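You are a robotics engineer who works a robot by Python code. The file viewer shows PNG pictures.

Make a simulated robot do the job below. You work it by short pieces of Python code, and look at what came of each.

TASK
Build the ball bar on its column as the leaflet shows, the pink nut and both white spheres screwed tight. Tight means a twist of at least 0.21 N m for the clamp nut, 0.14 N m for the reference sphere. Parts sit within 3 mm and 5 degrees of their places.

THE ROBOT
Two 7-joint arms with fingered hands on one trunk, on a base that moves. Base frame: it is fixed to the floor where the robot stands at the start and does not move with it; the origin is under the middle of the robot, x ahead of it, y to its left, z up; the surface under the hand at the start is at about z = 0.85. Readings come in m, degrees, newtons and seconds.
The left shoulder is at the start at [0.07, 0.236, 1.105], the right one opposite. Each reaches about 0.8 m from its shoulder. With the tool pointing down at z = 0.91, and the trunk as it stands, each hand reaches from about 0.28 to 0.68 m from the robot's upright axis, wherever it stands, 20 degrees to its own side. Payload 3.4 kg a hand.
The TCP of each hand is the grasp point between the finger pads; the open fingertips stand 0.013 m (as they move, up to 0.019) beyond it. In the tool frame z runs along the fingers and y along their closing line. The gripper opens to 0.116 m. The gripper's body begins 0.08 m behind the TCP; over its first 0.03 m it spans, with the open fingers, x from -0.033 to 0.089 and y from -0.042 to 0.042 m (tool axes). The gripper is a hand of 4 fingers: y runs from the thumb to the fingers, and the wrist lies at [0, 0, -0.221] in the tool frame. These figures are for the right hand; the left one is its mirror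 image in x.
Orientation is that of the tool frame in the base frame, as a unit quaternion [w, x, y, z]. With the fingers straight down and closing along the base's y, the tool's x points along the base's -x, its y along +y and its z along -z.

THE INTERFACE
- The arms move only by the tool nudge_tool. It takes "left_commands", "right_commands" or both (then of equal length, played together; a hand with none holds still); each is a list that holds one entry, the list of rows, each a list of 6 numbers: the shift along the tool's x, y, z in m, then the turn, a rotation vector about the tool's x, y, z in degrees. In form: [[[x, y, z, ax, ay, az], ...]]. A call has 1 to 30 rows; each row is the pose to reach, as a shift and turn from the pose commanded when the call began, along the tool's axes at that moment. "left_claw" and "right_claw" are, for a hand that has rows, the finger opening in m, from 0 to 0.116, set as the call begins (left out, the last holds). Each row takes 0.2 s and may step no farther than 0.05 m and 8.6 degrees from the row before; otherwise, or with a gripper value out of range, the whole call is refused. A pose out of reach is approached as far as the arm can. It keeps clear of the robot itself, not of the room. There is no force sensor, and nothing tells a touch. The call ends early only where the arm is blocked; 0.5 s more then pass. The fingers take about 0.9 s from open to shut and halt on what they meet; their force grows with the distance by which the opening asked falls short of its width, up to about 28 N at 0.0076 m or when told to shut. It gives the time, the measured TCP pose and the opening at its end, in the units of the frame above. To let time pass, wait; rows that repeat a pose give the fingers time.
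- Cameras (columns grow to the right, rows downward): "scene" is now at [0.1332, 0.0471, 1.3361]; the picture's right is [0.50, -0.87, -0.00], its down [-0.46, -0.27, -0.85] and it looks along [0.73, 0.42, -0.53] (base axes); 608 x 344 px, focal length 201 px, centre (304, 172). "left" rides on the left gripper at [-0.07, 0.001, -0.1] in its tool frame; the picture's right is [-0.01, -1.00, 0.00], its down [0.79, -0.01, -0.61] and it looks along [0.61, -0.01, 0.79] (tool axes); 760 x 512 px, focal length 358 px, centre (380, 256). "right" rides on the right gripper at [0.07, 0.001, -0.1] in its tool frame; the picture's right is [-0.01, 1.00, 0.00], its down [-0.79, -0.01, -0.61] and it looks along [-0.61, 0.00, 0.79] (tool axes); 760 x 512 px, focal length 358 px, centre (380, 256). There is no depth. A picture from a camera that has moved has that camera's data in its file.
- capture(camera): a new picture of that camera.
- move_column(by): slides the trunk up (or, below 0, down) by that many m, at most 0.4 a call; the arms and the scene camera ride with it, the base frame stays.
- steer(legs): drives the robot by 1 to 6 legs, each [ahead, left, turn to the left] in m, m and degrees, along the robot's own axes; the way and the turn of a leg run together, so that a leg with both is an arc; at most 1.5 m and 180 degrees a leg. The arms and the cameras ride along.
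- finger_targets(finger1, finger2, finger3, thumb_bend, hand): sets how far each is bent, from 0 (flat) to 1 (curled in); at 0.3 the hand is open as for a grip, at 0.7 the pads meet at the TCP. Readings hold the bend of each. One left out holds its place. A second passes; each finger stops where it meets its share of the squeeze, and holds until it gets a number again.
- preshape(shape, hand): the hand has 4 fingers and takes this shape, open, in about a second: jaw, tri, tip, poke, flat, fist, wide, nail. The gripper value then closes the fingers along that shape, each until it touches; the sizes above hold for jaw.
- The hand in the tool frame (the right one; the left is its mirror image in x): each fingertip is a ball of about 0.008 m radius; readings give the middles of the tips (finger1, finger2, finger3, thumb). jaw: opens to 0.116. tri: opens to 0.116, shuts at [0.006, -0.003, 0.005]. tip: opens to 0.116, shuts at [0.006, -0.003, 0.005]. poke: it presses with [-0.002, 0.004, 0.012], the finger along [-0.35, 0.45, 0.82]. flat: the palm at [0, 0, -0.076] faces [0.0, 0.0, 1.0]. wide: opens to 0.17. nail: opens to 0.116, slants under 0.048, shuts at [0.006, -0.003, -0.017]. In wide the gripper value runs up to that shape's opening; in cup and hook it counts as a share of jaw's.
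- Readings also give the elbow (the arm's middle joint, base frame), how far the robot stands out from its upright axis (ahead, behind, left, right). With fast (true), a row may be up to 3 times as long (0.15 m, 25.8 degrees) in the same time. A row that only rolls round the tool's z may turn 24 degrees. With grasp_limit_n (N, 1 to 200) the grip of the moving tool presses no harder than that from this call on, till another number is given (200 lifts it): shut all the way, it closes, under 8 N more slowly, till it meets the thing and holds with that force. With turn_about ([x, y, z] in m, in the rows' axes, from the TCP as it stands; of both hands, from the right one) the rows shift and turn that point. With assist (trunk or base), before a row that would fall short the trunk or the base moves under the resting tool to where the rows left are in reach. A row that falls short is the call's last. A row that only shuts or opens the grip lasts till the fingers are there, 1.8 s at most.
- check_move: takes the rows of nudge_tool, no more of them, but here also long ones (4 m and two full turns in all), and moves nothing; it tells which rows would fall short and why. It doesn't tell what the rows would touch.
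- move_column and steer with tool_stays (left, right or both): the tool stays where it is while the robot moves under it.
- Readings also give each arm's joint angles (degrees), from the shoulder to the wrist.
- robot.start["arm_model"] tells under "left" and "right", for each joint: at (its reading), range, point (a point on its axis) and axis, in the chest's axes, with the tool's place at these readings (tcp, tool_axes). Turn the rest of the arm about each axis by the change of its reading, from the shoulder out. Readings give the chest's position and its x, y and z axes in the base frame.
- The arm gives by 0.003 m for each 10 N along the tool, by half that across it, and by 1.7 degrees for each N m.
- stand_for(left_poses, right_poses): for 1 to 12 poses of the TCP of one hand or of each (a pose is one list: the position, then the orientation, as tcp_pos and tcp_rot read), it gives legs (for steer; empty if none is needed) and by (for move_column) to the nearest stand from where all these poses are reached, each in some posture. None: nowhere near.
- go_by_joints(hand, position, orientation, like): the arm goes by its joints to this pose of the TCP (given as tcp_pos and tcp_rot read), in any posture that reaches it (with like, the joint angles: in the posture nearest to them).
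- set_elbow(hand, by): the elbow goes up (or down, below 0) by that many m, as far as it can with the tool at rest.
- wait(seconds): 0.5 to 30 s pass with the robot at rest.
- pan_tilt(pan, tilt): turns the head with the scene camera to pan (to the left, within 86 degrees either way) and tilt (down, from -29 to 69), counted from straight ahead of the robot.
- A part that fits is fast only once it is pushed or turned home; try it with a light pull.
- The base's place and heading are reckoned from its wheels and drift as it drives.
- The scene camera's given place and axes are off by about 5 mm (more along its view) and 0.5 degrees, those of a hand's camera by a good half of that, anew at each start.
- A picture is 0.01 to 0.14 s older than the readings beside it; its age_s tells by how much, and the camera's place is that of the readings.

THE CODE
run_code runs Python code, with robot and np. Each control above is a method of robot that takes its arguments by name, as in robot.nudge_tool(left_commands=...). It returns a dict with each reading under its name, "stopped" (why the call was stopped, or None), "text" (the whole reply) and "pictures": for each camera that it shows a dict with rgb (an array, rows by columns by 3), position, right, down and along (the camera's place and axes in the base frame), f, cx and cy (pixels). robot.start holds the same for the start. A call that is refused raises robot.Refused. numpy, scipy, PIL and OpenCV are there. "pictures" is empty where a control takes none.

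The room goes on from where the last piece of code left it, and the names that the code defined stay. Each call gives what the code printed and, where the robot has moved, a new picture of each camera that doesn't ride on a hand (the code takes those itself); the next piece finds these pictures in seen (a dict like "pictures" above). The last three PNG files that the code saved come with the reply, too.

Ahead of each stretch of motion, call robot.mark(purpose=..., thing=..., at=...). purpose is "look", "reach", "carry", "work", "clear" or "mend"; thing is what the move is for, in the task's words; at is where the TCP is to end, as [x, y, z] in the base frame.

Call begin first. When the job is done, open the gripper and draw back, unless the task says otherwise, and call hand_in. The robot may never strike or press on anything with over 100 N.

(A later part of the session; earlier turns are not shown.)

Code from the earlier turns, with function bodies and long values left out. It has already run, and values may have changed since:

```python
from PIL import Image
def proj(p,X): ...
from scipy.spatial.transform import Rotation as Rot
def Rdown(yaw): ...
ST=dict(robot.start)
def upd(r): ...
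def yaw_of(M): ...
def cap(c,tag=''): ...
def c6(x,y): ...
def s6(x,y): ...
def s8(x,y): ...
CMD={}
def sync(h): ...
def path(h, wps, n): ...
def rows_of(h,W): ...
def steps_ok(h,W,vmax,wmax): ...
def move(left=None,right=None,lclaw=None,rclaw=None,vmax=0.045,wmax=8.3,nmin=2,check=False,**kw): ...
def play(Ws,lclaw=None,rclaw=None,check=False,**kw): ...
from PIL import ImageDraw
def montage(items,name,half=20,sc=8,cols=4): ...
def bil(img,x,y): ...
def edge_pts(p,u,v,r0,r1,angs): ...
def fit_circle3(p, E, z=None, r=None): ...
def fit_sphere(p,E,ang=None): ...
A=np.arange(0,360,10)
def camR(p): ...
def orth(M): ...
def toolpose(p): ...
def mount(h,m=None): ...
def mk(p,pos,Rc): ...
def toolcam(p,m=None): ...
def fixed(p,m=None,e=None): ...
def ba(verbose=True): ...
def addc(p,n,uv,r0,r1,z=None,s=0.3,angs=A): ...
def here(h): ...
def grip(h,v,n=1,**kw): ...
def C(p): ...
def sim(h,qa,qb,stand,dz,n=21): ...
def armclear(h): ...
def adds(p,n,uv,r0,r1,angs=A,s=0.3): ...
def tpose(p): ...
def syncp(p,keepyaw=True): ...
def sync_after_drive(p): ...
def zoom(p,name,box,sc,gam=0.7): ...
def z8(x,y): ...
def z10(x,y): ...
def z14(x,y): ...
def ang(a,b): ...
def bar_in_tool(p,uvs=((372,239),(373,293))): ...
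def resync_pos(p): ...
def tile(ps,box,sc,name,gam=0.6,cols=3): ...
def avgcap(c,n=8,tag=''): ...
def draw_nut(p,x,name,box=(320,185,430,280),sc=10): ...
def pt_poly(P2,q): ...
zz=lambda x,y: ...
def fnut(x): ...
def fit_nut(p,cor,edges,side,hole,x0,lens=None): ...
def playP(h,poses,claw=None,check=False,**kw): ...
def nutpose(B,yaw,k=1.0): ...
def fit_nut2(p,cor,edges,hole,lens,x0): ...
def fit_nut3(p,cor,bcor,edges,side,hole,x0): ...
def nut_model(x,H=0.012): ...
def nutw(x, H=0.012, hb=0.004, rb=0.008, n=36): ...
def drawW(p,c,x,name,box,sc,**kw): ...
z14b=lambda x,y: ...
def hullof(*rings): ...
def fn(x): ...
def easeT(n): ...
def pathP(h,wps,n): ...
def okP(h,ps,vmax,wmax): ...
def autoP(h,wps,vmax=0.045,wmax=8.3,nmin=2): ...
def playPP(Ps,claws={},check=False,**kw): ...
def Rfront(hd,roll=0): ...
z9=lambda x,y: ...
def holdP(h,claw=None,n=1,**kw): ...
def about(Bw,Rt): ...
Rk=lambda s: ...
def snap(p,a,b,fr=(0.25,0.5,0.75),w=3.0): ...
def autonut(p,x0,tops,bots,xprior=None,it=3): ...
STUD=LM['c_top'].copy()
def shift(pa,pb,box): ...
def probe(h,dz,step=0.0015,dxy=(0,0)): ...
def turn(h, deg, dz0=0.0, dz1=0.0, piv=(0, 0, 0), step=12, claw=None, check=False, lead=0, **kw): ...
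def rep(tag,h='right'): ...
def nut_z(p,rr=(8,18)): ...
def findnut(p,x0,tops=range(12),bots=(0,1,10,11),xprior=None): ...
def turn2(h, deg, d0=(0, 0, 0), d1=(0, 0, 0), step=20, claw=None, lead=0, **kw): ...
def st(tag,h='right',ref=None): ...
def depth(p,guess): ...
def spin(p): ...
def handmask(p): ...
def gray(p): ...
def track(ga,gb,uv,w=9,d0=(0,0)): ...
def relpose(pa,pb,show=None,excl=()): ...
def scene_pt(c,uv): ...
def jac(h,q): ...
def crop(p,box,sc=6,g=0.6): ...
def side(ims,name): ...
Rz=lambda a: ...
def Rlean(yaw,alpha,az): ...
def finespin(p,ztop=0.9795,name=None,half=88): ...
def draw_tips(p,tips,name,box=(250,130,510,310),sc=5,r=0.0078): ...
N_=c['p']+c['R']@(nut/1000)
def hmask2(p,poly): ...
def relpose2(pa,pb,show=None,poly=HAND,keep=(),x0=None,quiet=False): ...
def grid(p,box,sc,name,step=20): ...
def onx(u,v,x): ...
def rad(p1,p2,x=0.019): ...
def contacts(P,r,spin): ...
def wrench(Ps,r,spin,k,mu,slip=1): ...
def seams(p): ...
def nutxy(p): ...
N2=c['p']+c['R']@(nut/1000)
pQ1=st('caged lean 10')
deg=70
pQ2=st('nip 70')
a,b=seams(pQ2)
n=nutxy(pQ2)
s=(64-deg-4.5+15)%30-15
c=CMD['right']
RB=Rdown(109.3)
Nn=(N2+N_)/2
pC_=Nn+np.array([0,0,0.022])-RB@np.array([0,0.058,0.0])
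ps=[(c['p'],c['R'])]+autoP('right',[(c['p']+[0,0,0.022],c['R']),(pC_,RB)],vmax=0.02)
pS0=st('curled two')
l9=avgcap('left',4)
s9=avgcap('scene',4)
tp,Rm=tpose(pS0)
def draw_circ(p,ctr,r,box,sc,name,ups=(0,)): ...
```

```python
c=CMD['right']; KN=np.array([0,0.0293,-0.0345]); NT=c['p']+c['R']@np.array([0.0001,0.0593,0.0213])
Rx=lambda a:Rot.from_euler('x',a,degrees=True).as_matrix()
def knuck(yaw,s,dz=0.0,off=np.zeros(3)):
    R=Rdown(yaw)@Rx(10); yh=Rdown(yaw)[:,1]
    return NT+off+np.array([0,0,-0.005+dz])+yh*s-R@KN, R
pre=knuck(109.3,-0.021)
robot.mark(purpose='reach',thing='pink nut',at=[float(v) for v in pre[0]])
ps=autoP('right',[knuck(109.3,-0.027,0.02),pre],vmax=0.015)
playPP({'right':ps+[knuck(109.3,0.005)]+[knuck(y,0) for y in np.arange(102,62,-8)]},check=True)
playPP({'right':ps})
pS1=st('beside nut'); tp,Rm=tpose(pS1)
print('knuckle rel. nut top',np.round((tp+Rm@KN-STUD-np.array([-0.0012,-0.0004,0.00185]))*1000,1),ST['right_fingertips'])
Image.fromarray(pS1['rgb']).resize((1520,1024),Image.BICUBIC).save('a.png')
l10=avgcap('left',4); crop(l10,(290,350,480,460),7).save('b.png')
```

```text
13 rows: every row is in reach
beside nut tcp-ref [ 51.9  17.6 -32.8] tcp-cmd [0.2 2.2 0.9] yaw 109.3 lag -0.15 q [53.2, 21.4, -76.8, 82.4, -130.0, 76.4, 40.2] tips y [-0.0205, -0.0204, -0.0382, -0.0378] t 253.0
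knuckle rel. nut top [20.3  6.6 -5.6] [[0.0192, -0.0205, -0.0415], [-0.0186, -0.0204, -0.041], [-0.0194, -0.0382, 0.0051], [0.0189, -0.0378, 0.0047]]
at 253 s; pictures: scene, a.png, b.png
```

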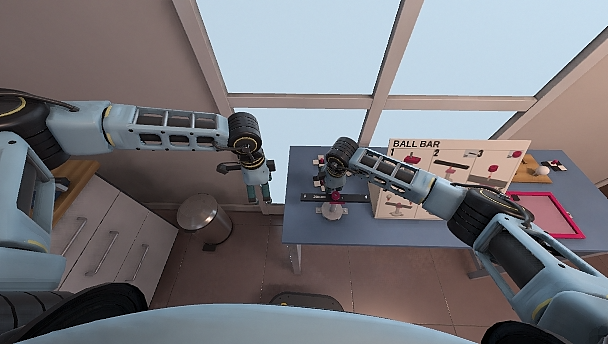

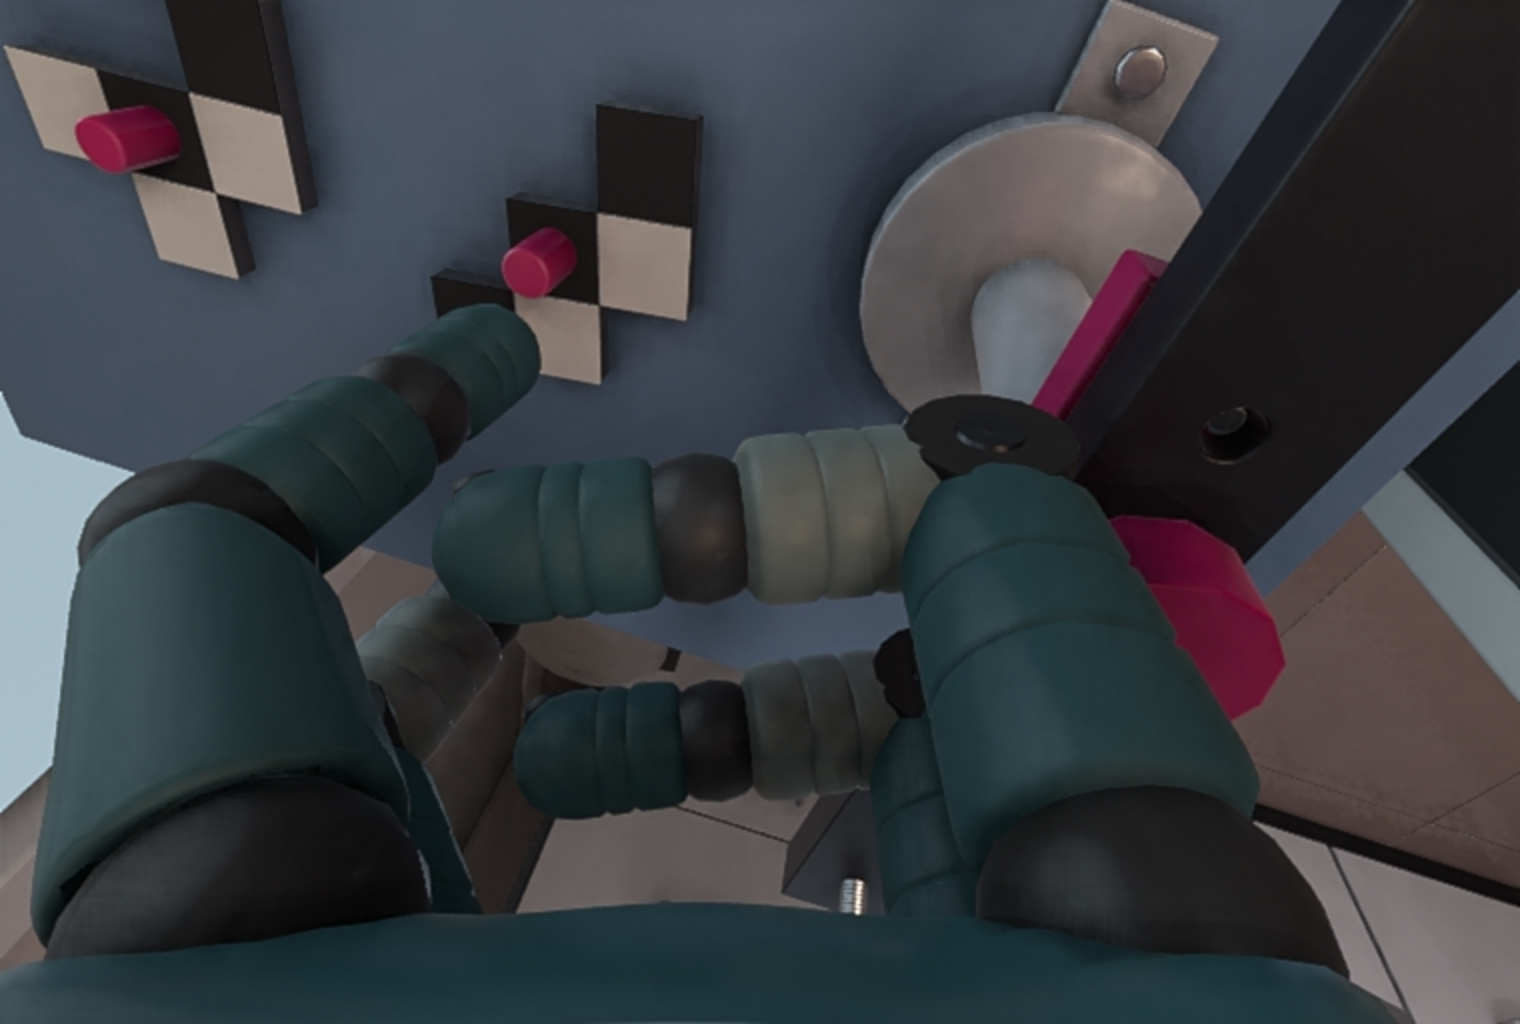

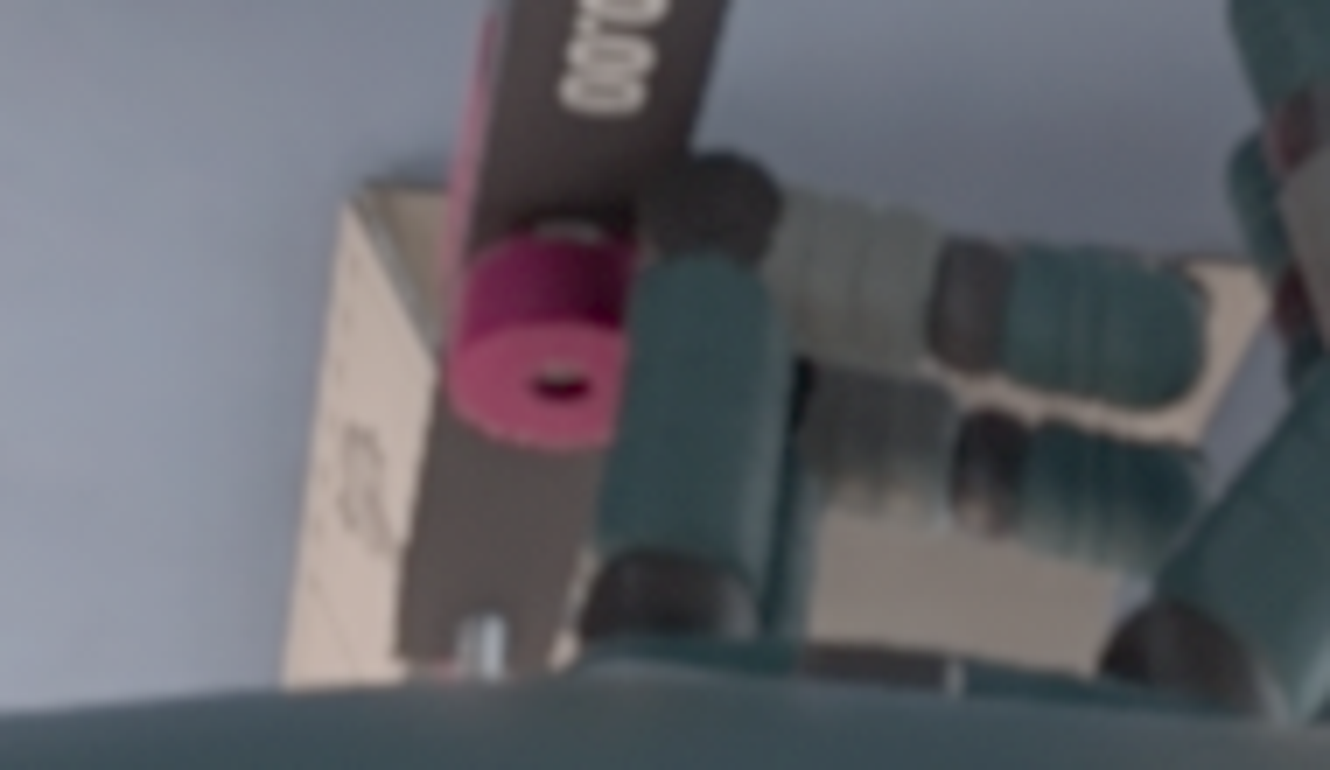

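```python
OFF=np.array([0,0,0.0005])
tgt=knuck(109.3,0.005,off=OFF)
robot.mark(purpose='work',thing='pink nut',at=[float(v) for v in tgt[0]])
playPP({'right':autoP('right',[tgt],vmax=0.006)}); upd(robot.wait(seconds=0.5))
def kstat(tag):
    p=st(tag); tp,Rm=tpose(p); K=(tp+Rm@KN-STUD-np.array([-0.0012,-0.0004,0.00185]))*1000; H=Rdown(CMD['right']['yaw'])
    print('  knuckle rel. nut: x %.1f s %.1f z %.1f'%(K@H[:,0],K@H[:,1],K[2]),'rot err base',np.round(np.degrees(Rot.from_matrix(Rm@CMD['right']['R'].T).as_rotvec()),2),ST['right_fingertips'][:2],ST['right_bend']); return p
pS2=kstat('slid on')
Image.fromarray(pS2['rgb']).resize((1520,1024),Image.BICUBIC).save('a.png')
l11=avgcap('left',4); crop(l11,(290,350,480,460),7).save('b.png')
```

```text
slid on tcp-ref [ 41.1  13.7 -32.7] tcp-cmd [14.   6.9  0.5] yaw 109.3 lag -0.02 q [52.3, 24.6, -76.9, 88.3, -129.9, 78.4, 42.4] tips y [-0.0236, -0.0234, -0.0382, -0.0378] t 255.0
  knuckle rel. nut: x 0.7 s -10.6 z -4.7 rot err base [-0.42  1.48 -0.02] [[0.0183, -0.0236, -0.045], [-0.0186, -0.0234, -0.0451]] [1.0, 1.0, 0.49, 0.49]
at 255 s; pictures: scene, a.png, b.png
```

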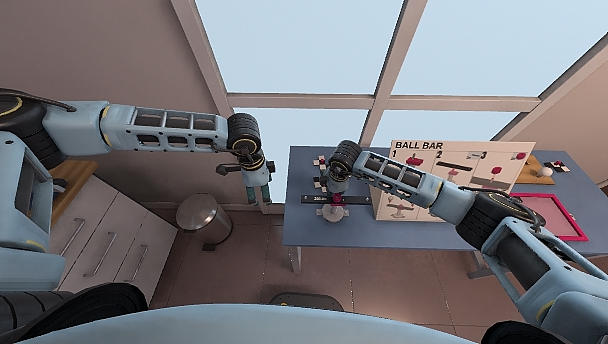

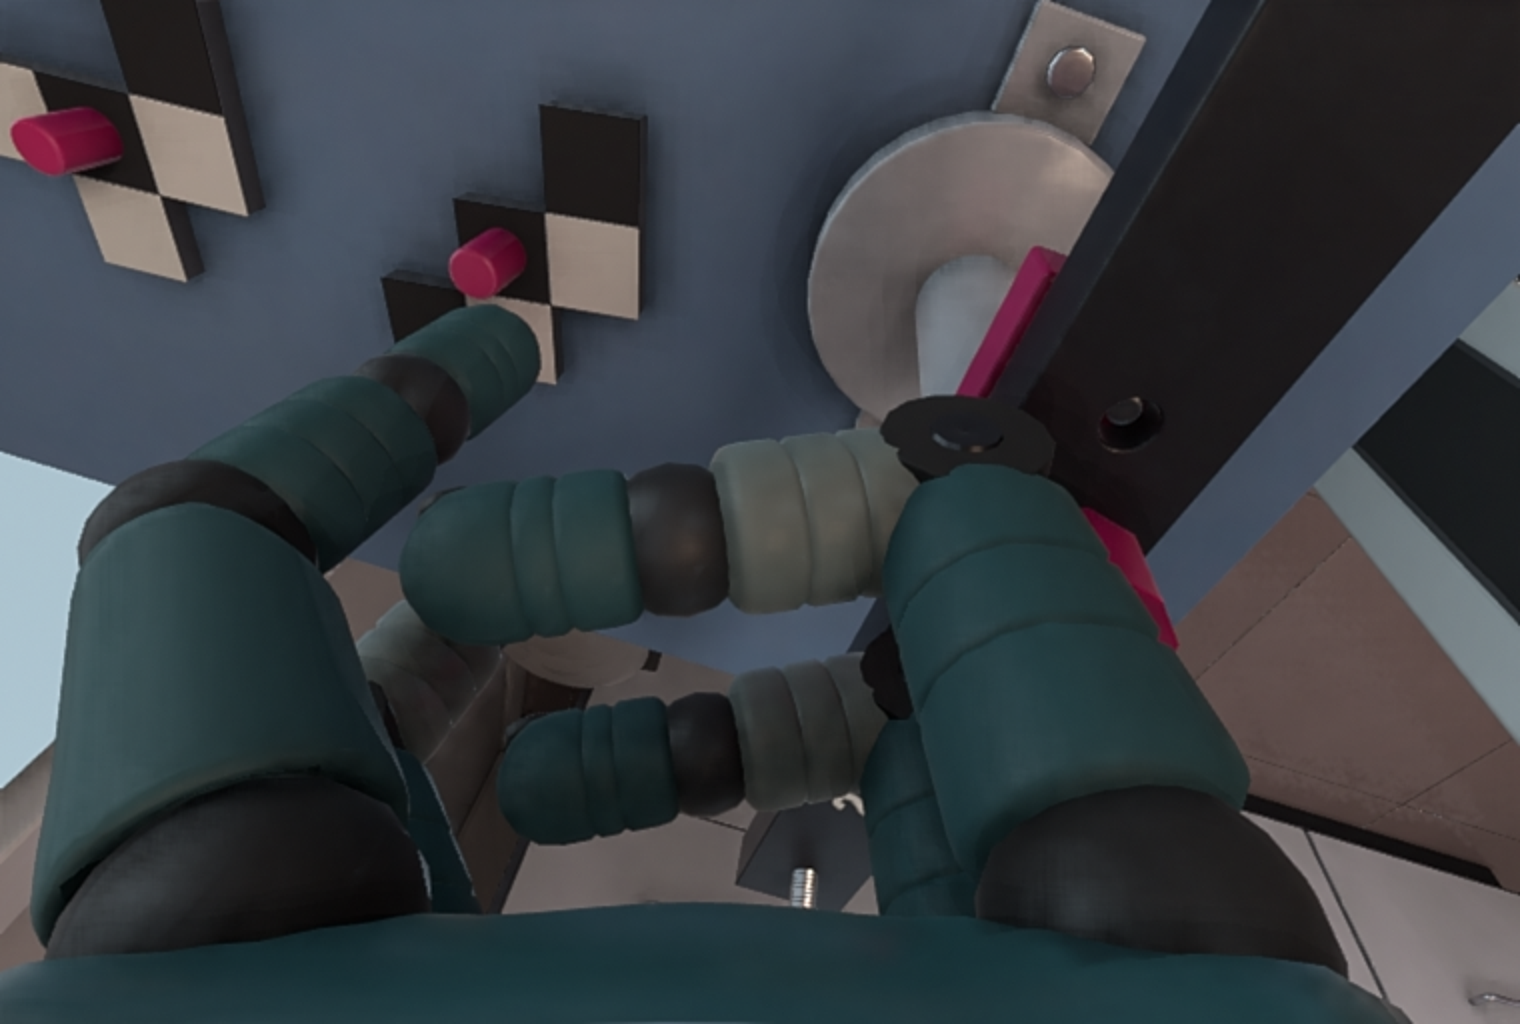

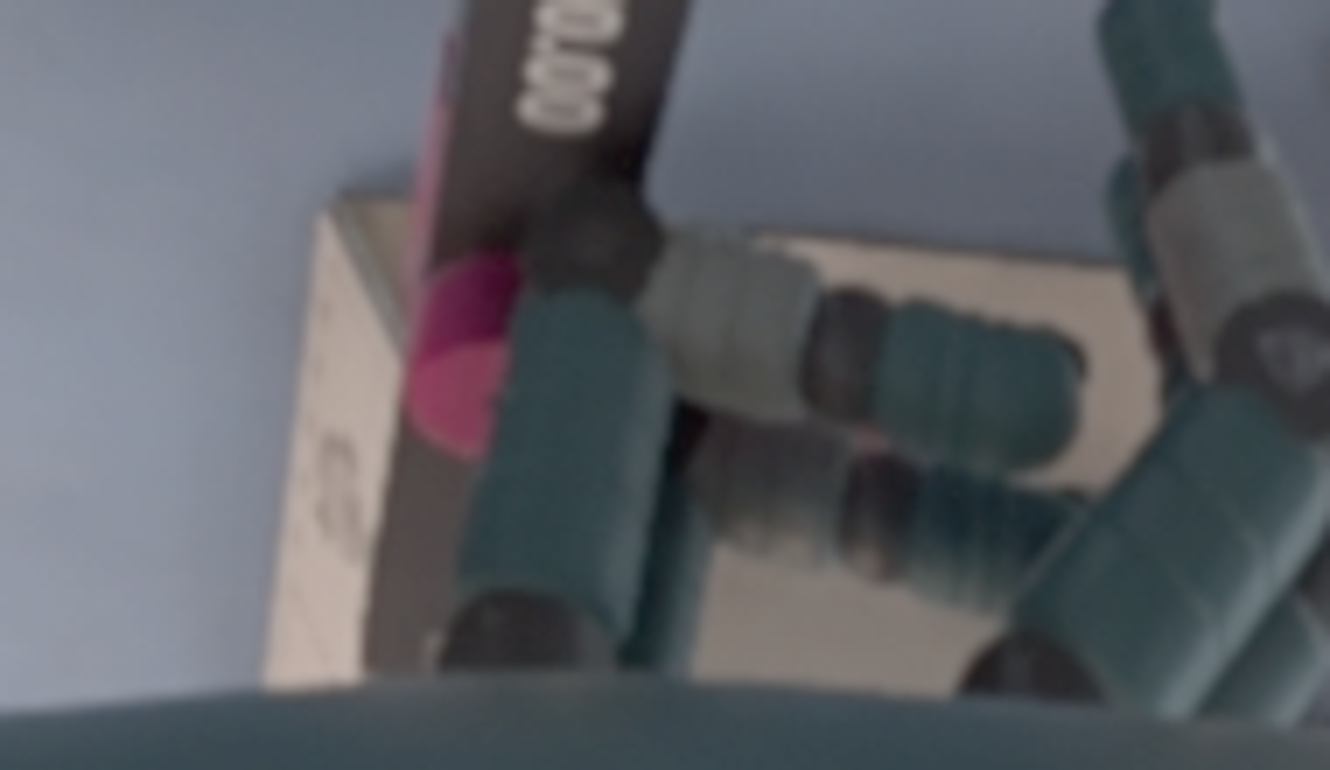

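```python
ys=109.3-36*easeT(7); print(np.round(np.diff(np.r_[109.3,ys]),1))
ps=[knuck(y,0.005,off=OFF) for y in ys]
playPP({'right':ps})
pS3=kstat('knuckle turn')
Image.fromarray(pS3['rgb']).resize((1520,1024),Image.BICUBIC).save('a.png')
l12=avgcap('left',4); crop(l12,(290,350,480,460),7).save('b.png')
for nm,box in [('DIP1',(315,232,365,305)),('DIP2',(335,346,372,404))]:
    print(nm,shift(pS2,pS1,box),shift(pS2,pS3,box))
```

```text
[-2.  -5.8 -6.9 -6.9 -6.9 -5.8 -2. ]
knuckle turn tcp-ref [ 37.5 -11.4 -31.4] tcp-cmd [9.9 0.2 1.7] yaw 73.3 lag -0.21 q [48.3, 23.7, -71.9, 88.7, -136.6, 85.6, 76.5] tips y [-0.0252, -0.0178, -0.0382, -0.0378] t 256.9
  knuckle rel. nut: x -0.7 s -6.0 z -3.7 rot err base [ 0.22  1.15 -0.21] [[0.0185, -0.0252, -0.0499], [-0.0197, -0.0178, -0.0377]] [1.0, 0.97, 0.49, 0.49]
DIP1 (array([10.7778, -5.5003], dtype=float32), 0.933) (array([-12,  12]), 0.5379078984260559)
DIP2 (array([ 5.0806, -6.4677], dtype=float32), 0.926) (array([-12, -12]), 0.4084059000015259)
at 257 s; pictures: scene, a.png, b.png
```

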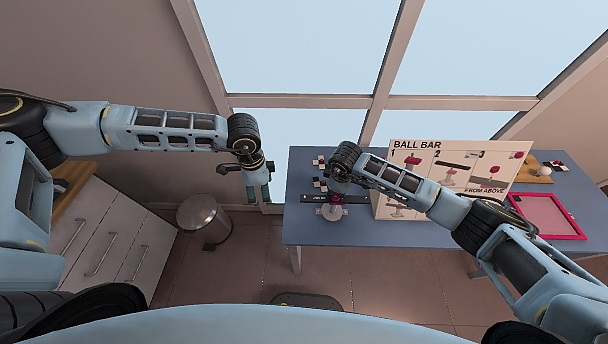

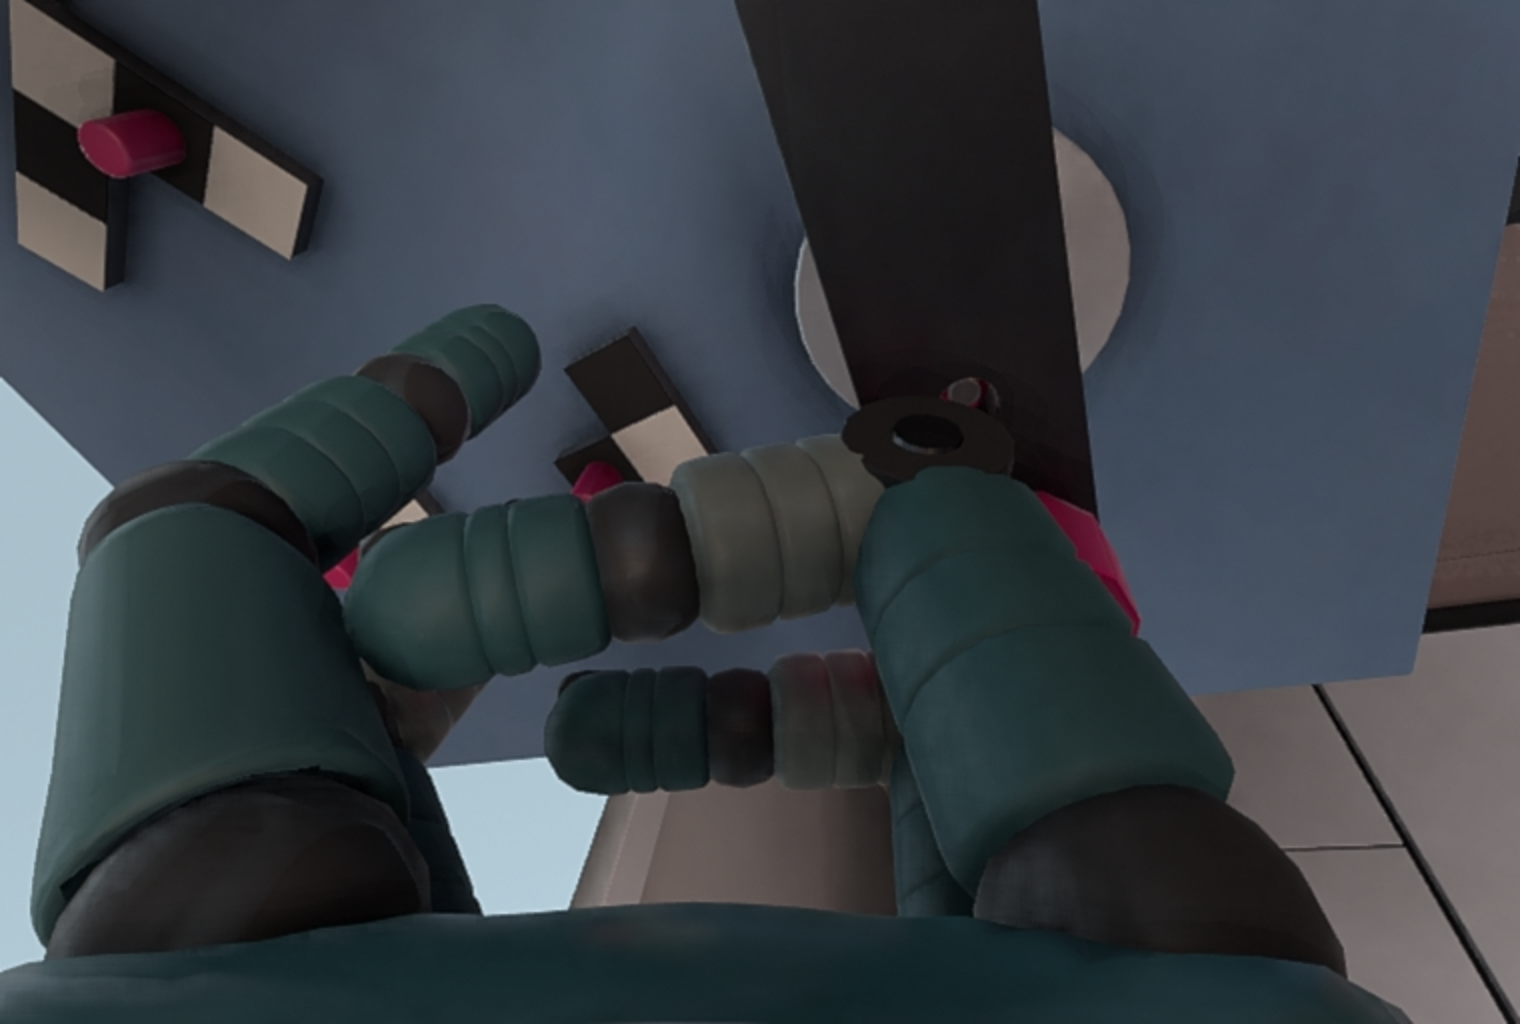

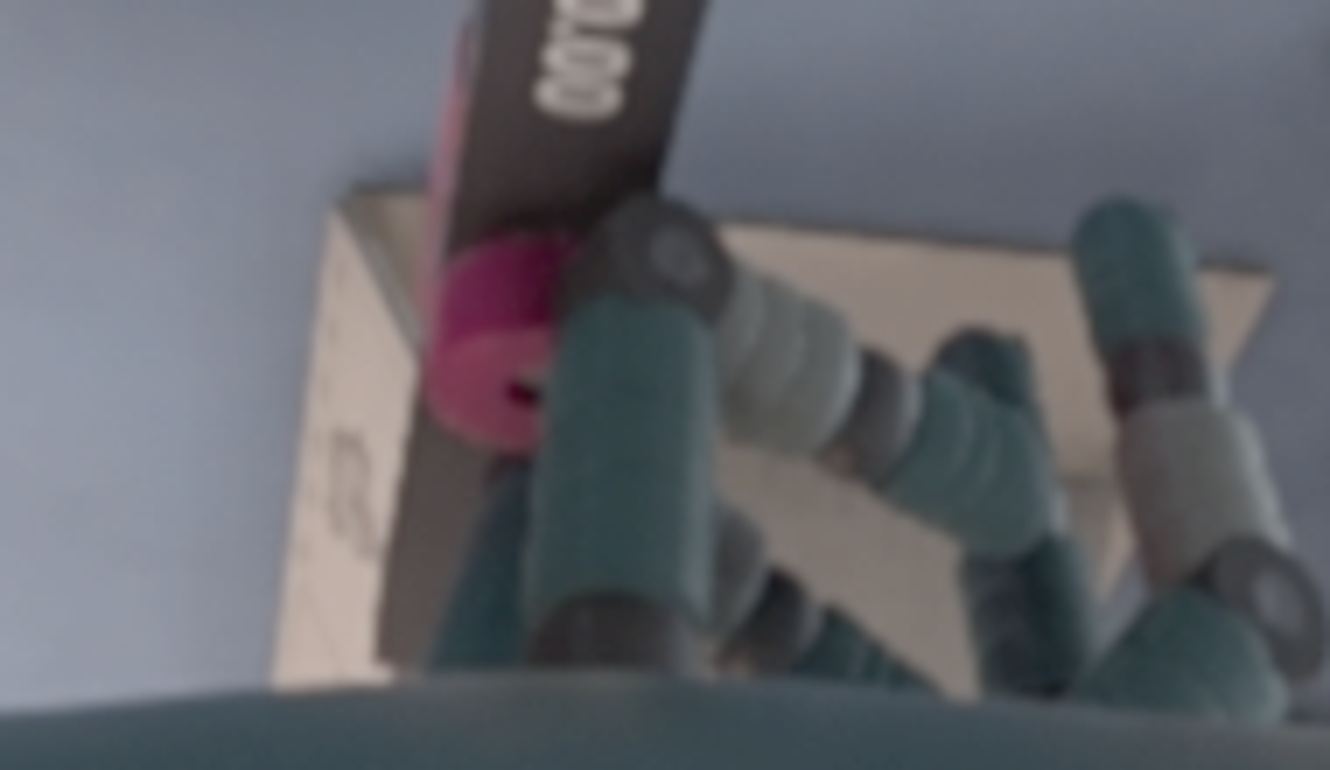

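```python
ys=73.3-22*easeT(5)
playPP({'right':[knuck(y,0.005,off=OFF) for y in ys]})
pS4=kstat('knuckle turn 2')
Image.fromarray(pS4['rgb']).resize((1520,1024),Image.BICUBIC).save('a.png')
l13=avgcap('left',4); crop(l13,(290,350,480,460),7).save('b.png')
```

```text
knuckle turn 2 tcp-ref [ 31.  -24.7 -31.1] tcp-cmd [ 8.8 -3.   2.1] yaw 51.3 lag -0.34 q [45.7, 22.6, -68.2, 88.1, -139.3, 90.9, 96.2] tips y [-0.028, -0.0135, -0.0382, -0.0378] t 258.4
  knuckle rel. nut: x -1.6 s -6.1 z -3.4 rot err base [ 0.35  1.16 -0.34] [[0.0193, -0.028, -0.0517], [-0.0193, -0.0135, -0.0339]] [1.0, 0.93, 0.49, 0.49]
at 258 s; pictures: scene, a.png, b.png
```

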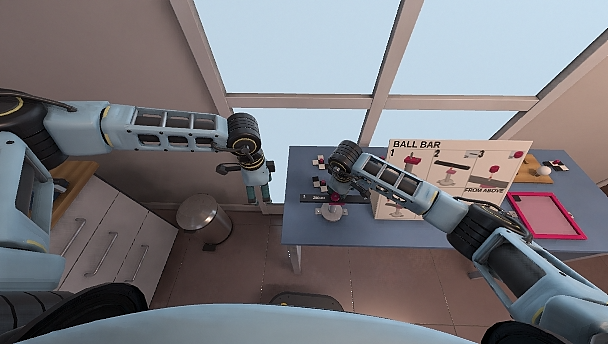

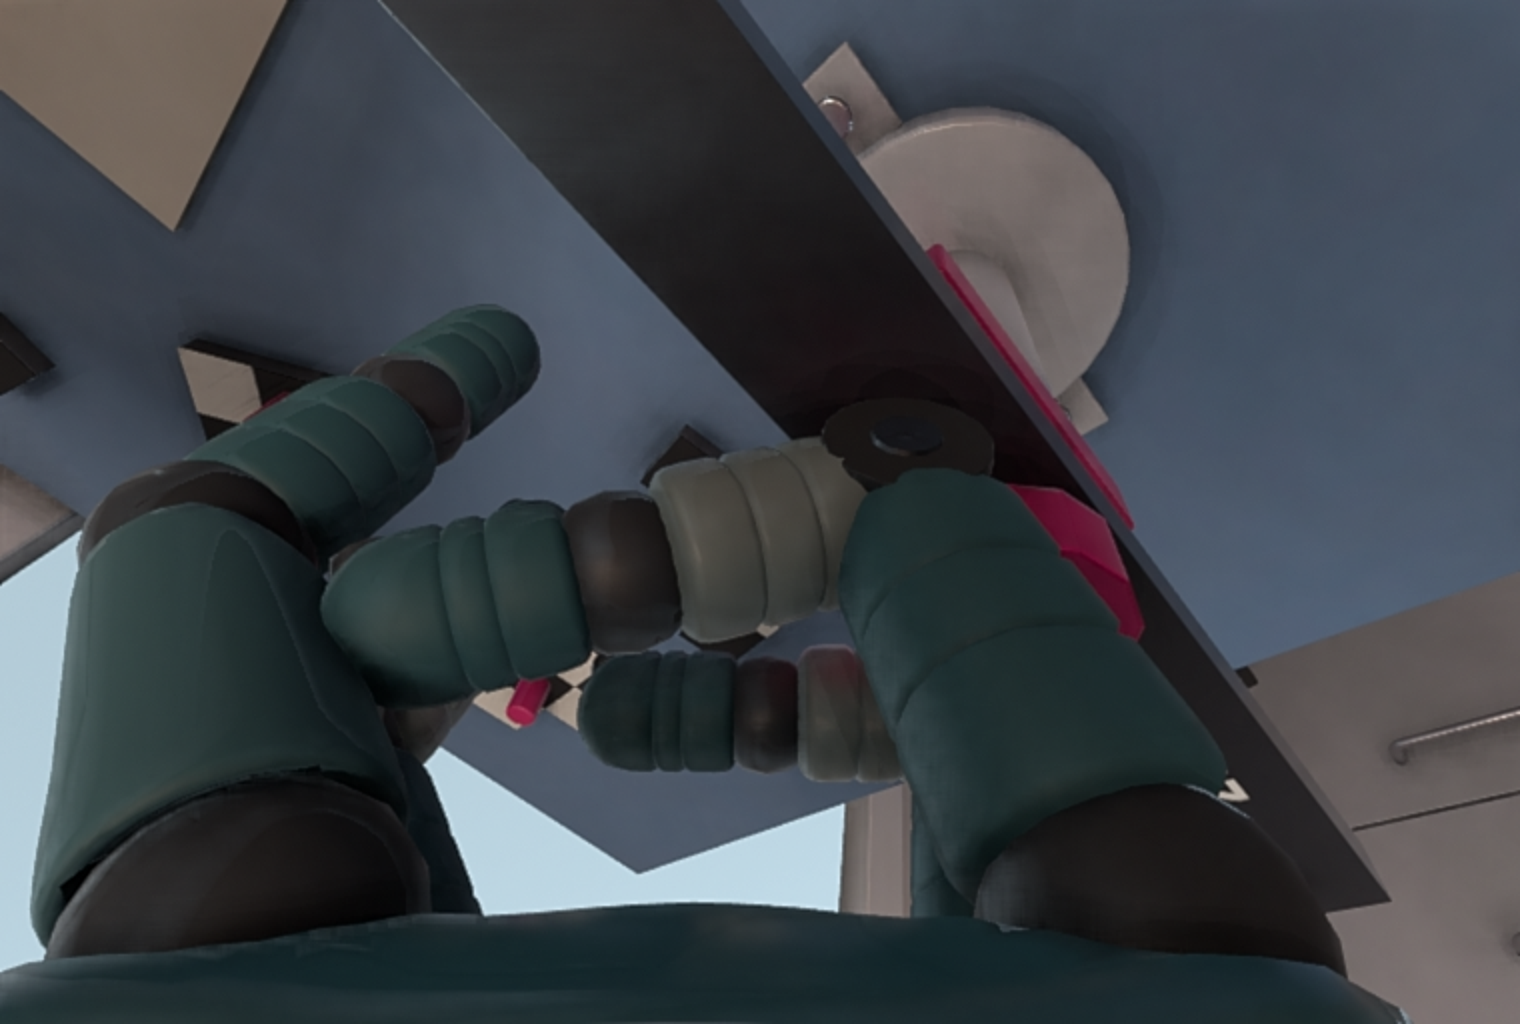

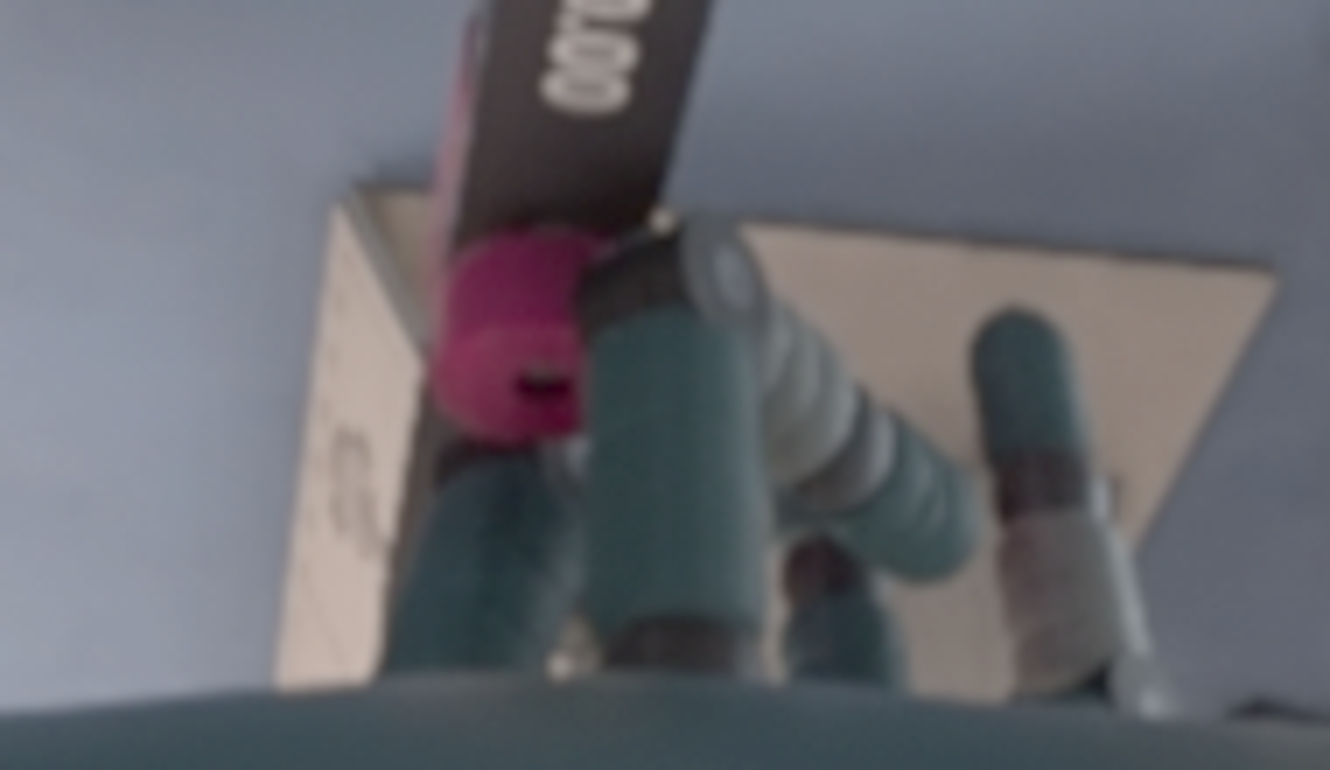

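```python
c=CMD['right']; pT=np.array([0.518,0.770,1.03]); RT=Rdown(51.3)
robot.mark(purpose='clear',thing='pink nut',at=[float(v) for v in pT])
ps=autoP('right',[knuck(51.3,-0.008,dz=0.012,off=OFF),knuck(51.3,-0.012,dz=0.035,off=OFF),(pT,RT)],vmax=0.02)
playPP({'right':ps})
upd(robot.preshape(shape='jaw',hand='right'))
pT0=st('clear'); print(ST['right_fingertips'],ST['right_shape']); finespin(pT0)
Image.fromarray(pT0['rgb']).resize((1520,1024),Image.BICUBIC).save('a.png')
l14=avgcap('left',4); crop(l14,(290,250,480,460),5).save('b.png')
```

```text
clear tcp-ref [-8.  -6.7 56.3] tcp-cmd [1.9 1.3 2.9] yaw 51.3 lag -0.18 q [47.1, 24.3, -59.5, 100.3, -127.7, 103.8, 98.9] tips y [0.0618, 0.0621, -0.0641, -0.0659] t 261.6
[[0.0193, 0.0618, 0.0059], [-0.0192, 0.0621, 0.006], [-0.0191, -0.0641, 0.0053], [0.0181, -0.0659, 0.0045]] jaw
clear vertex at 4.89 deg amp 0.156 res 0.053 ctr [-1.  -1.5]
at 262 s; pictures: scene, a.png, b.png
```

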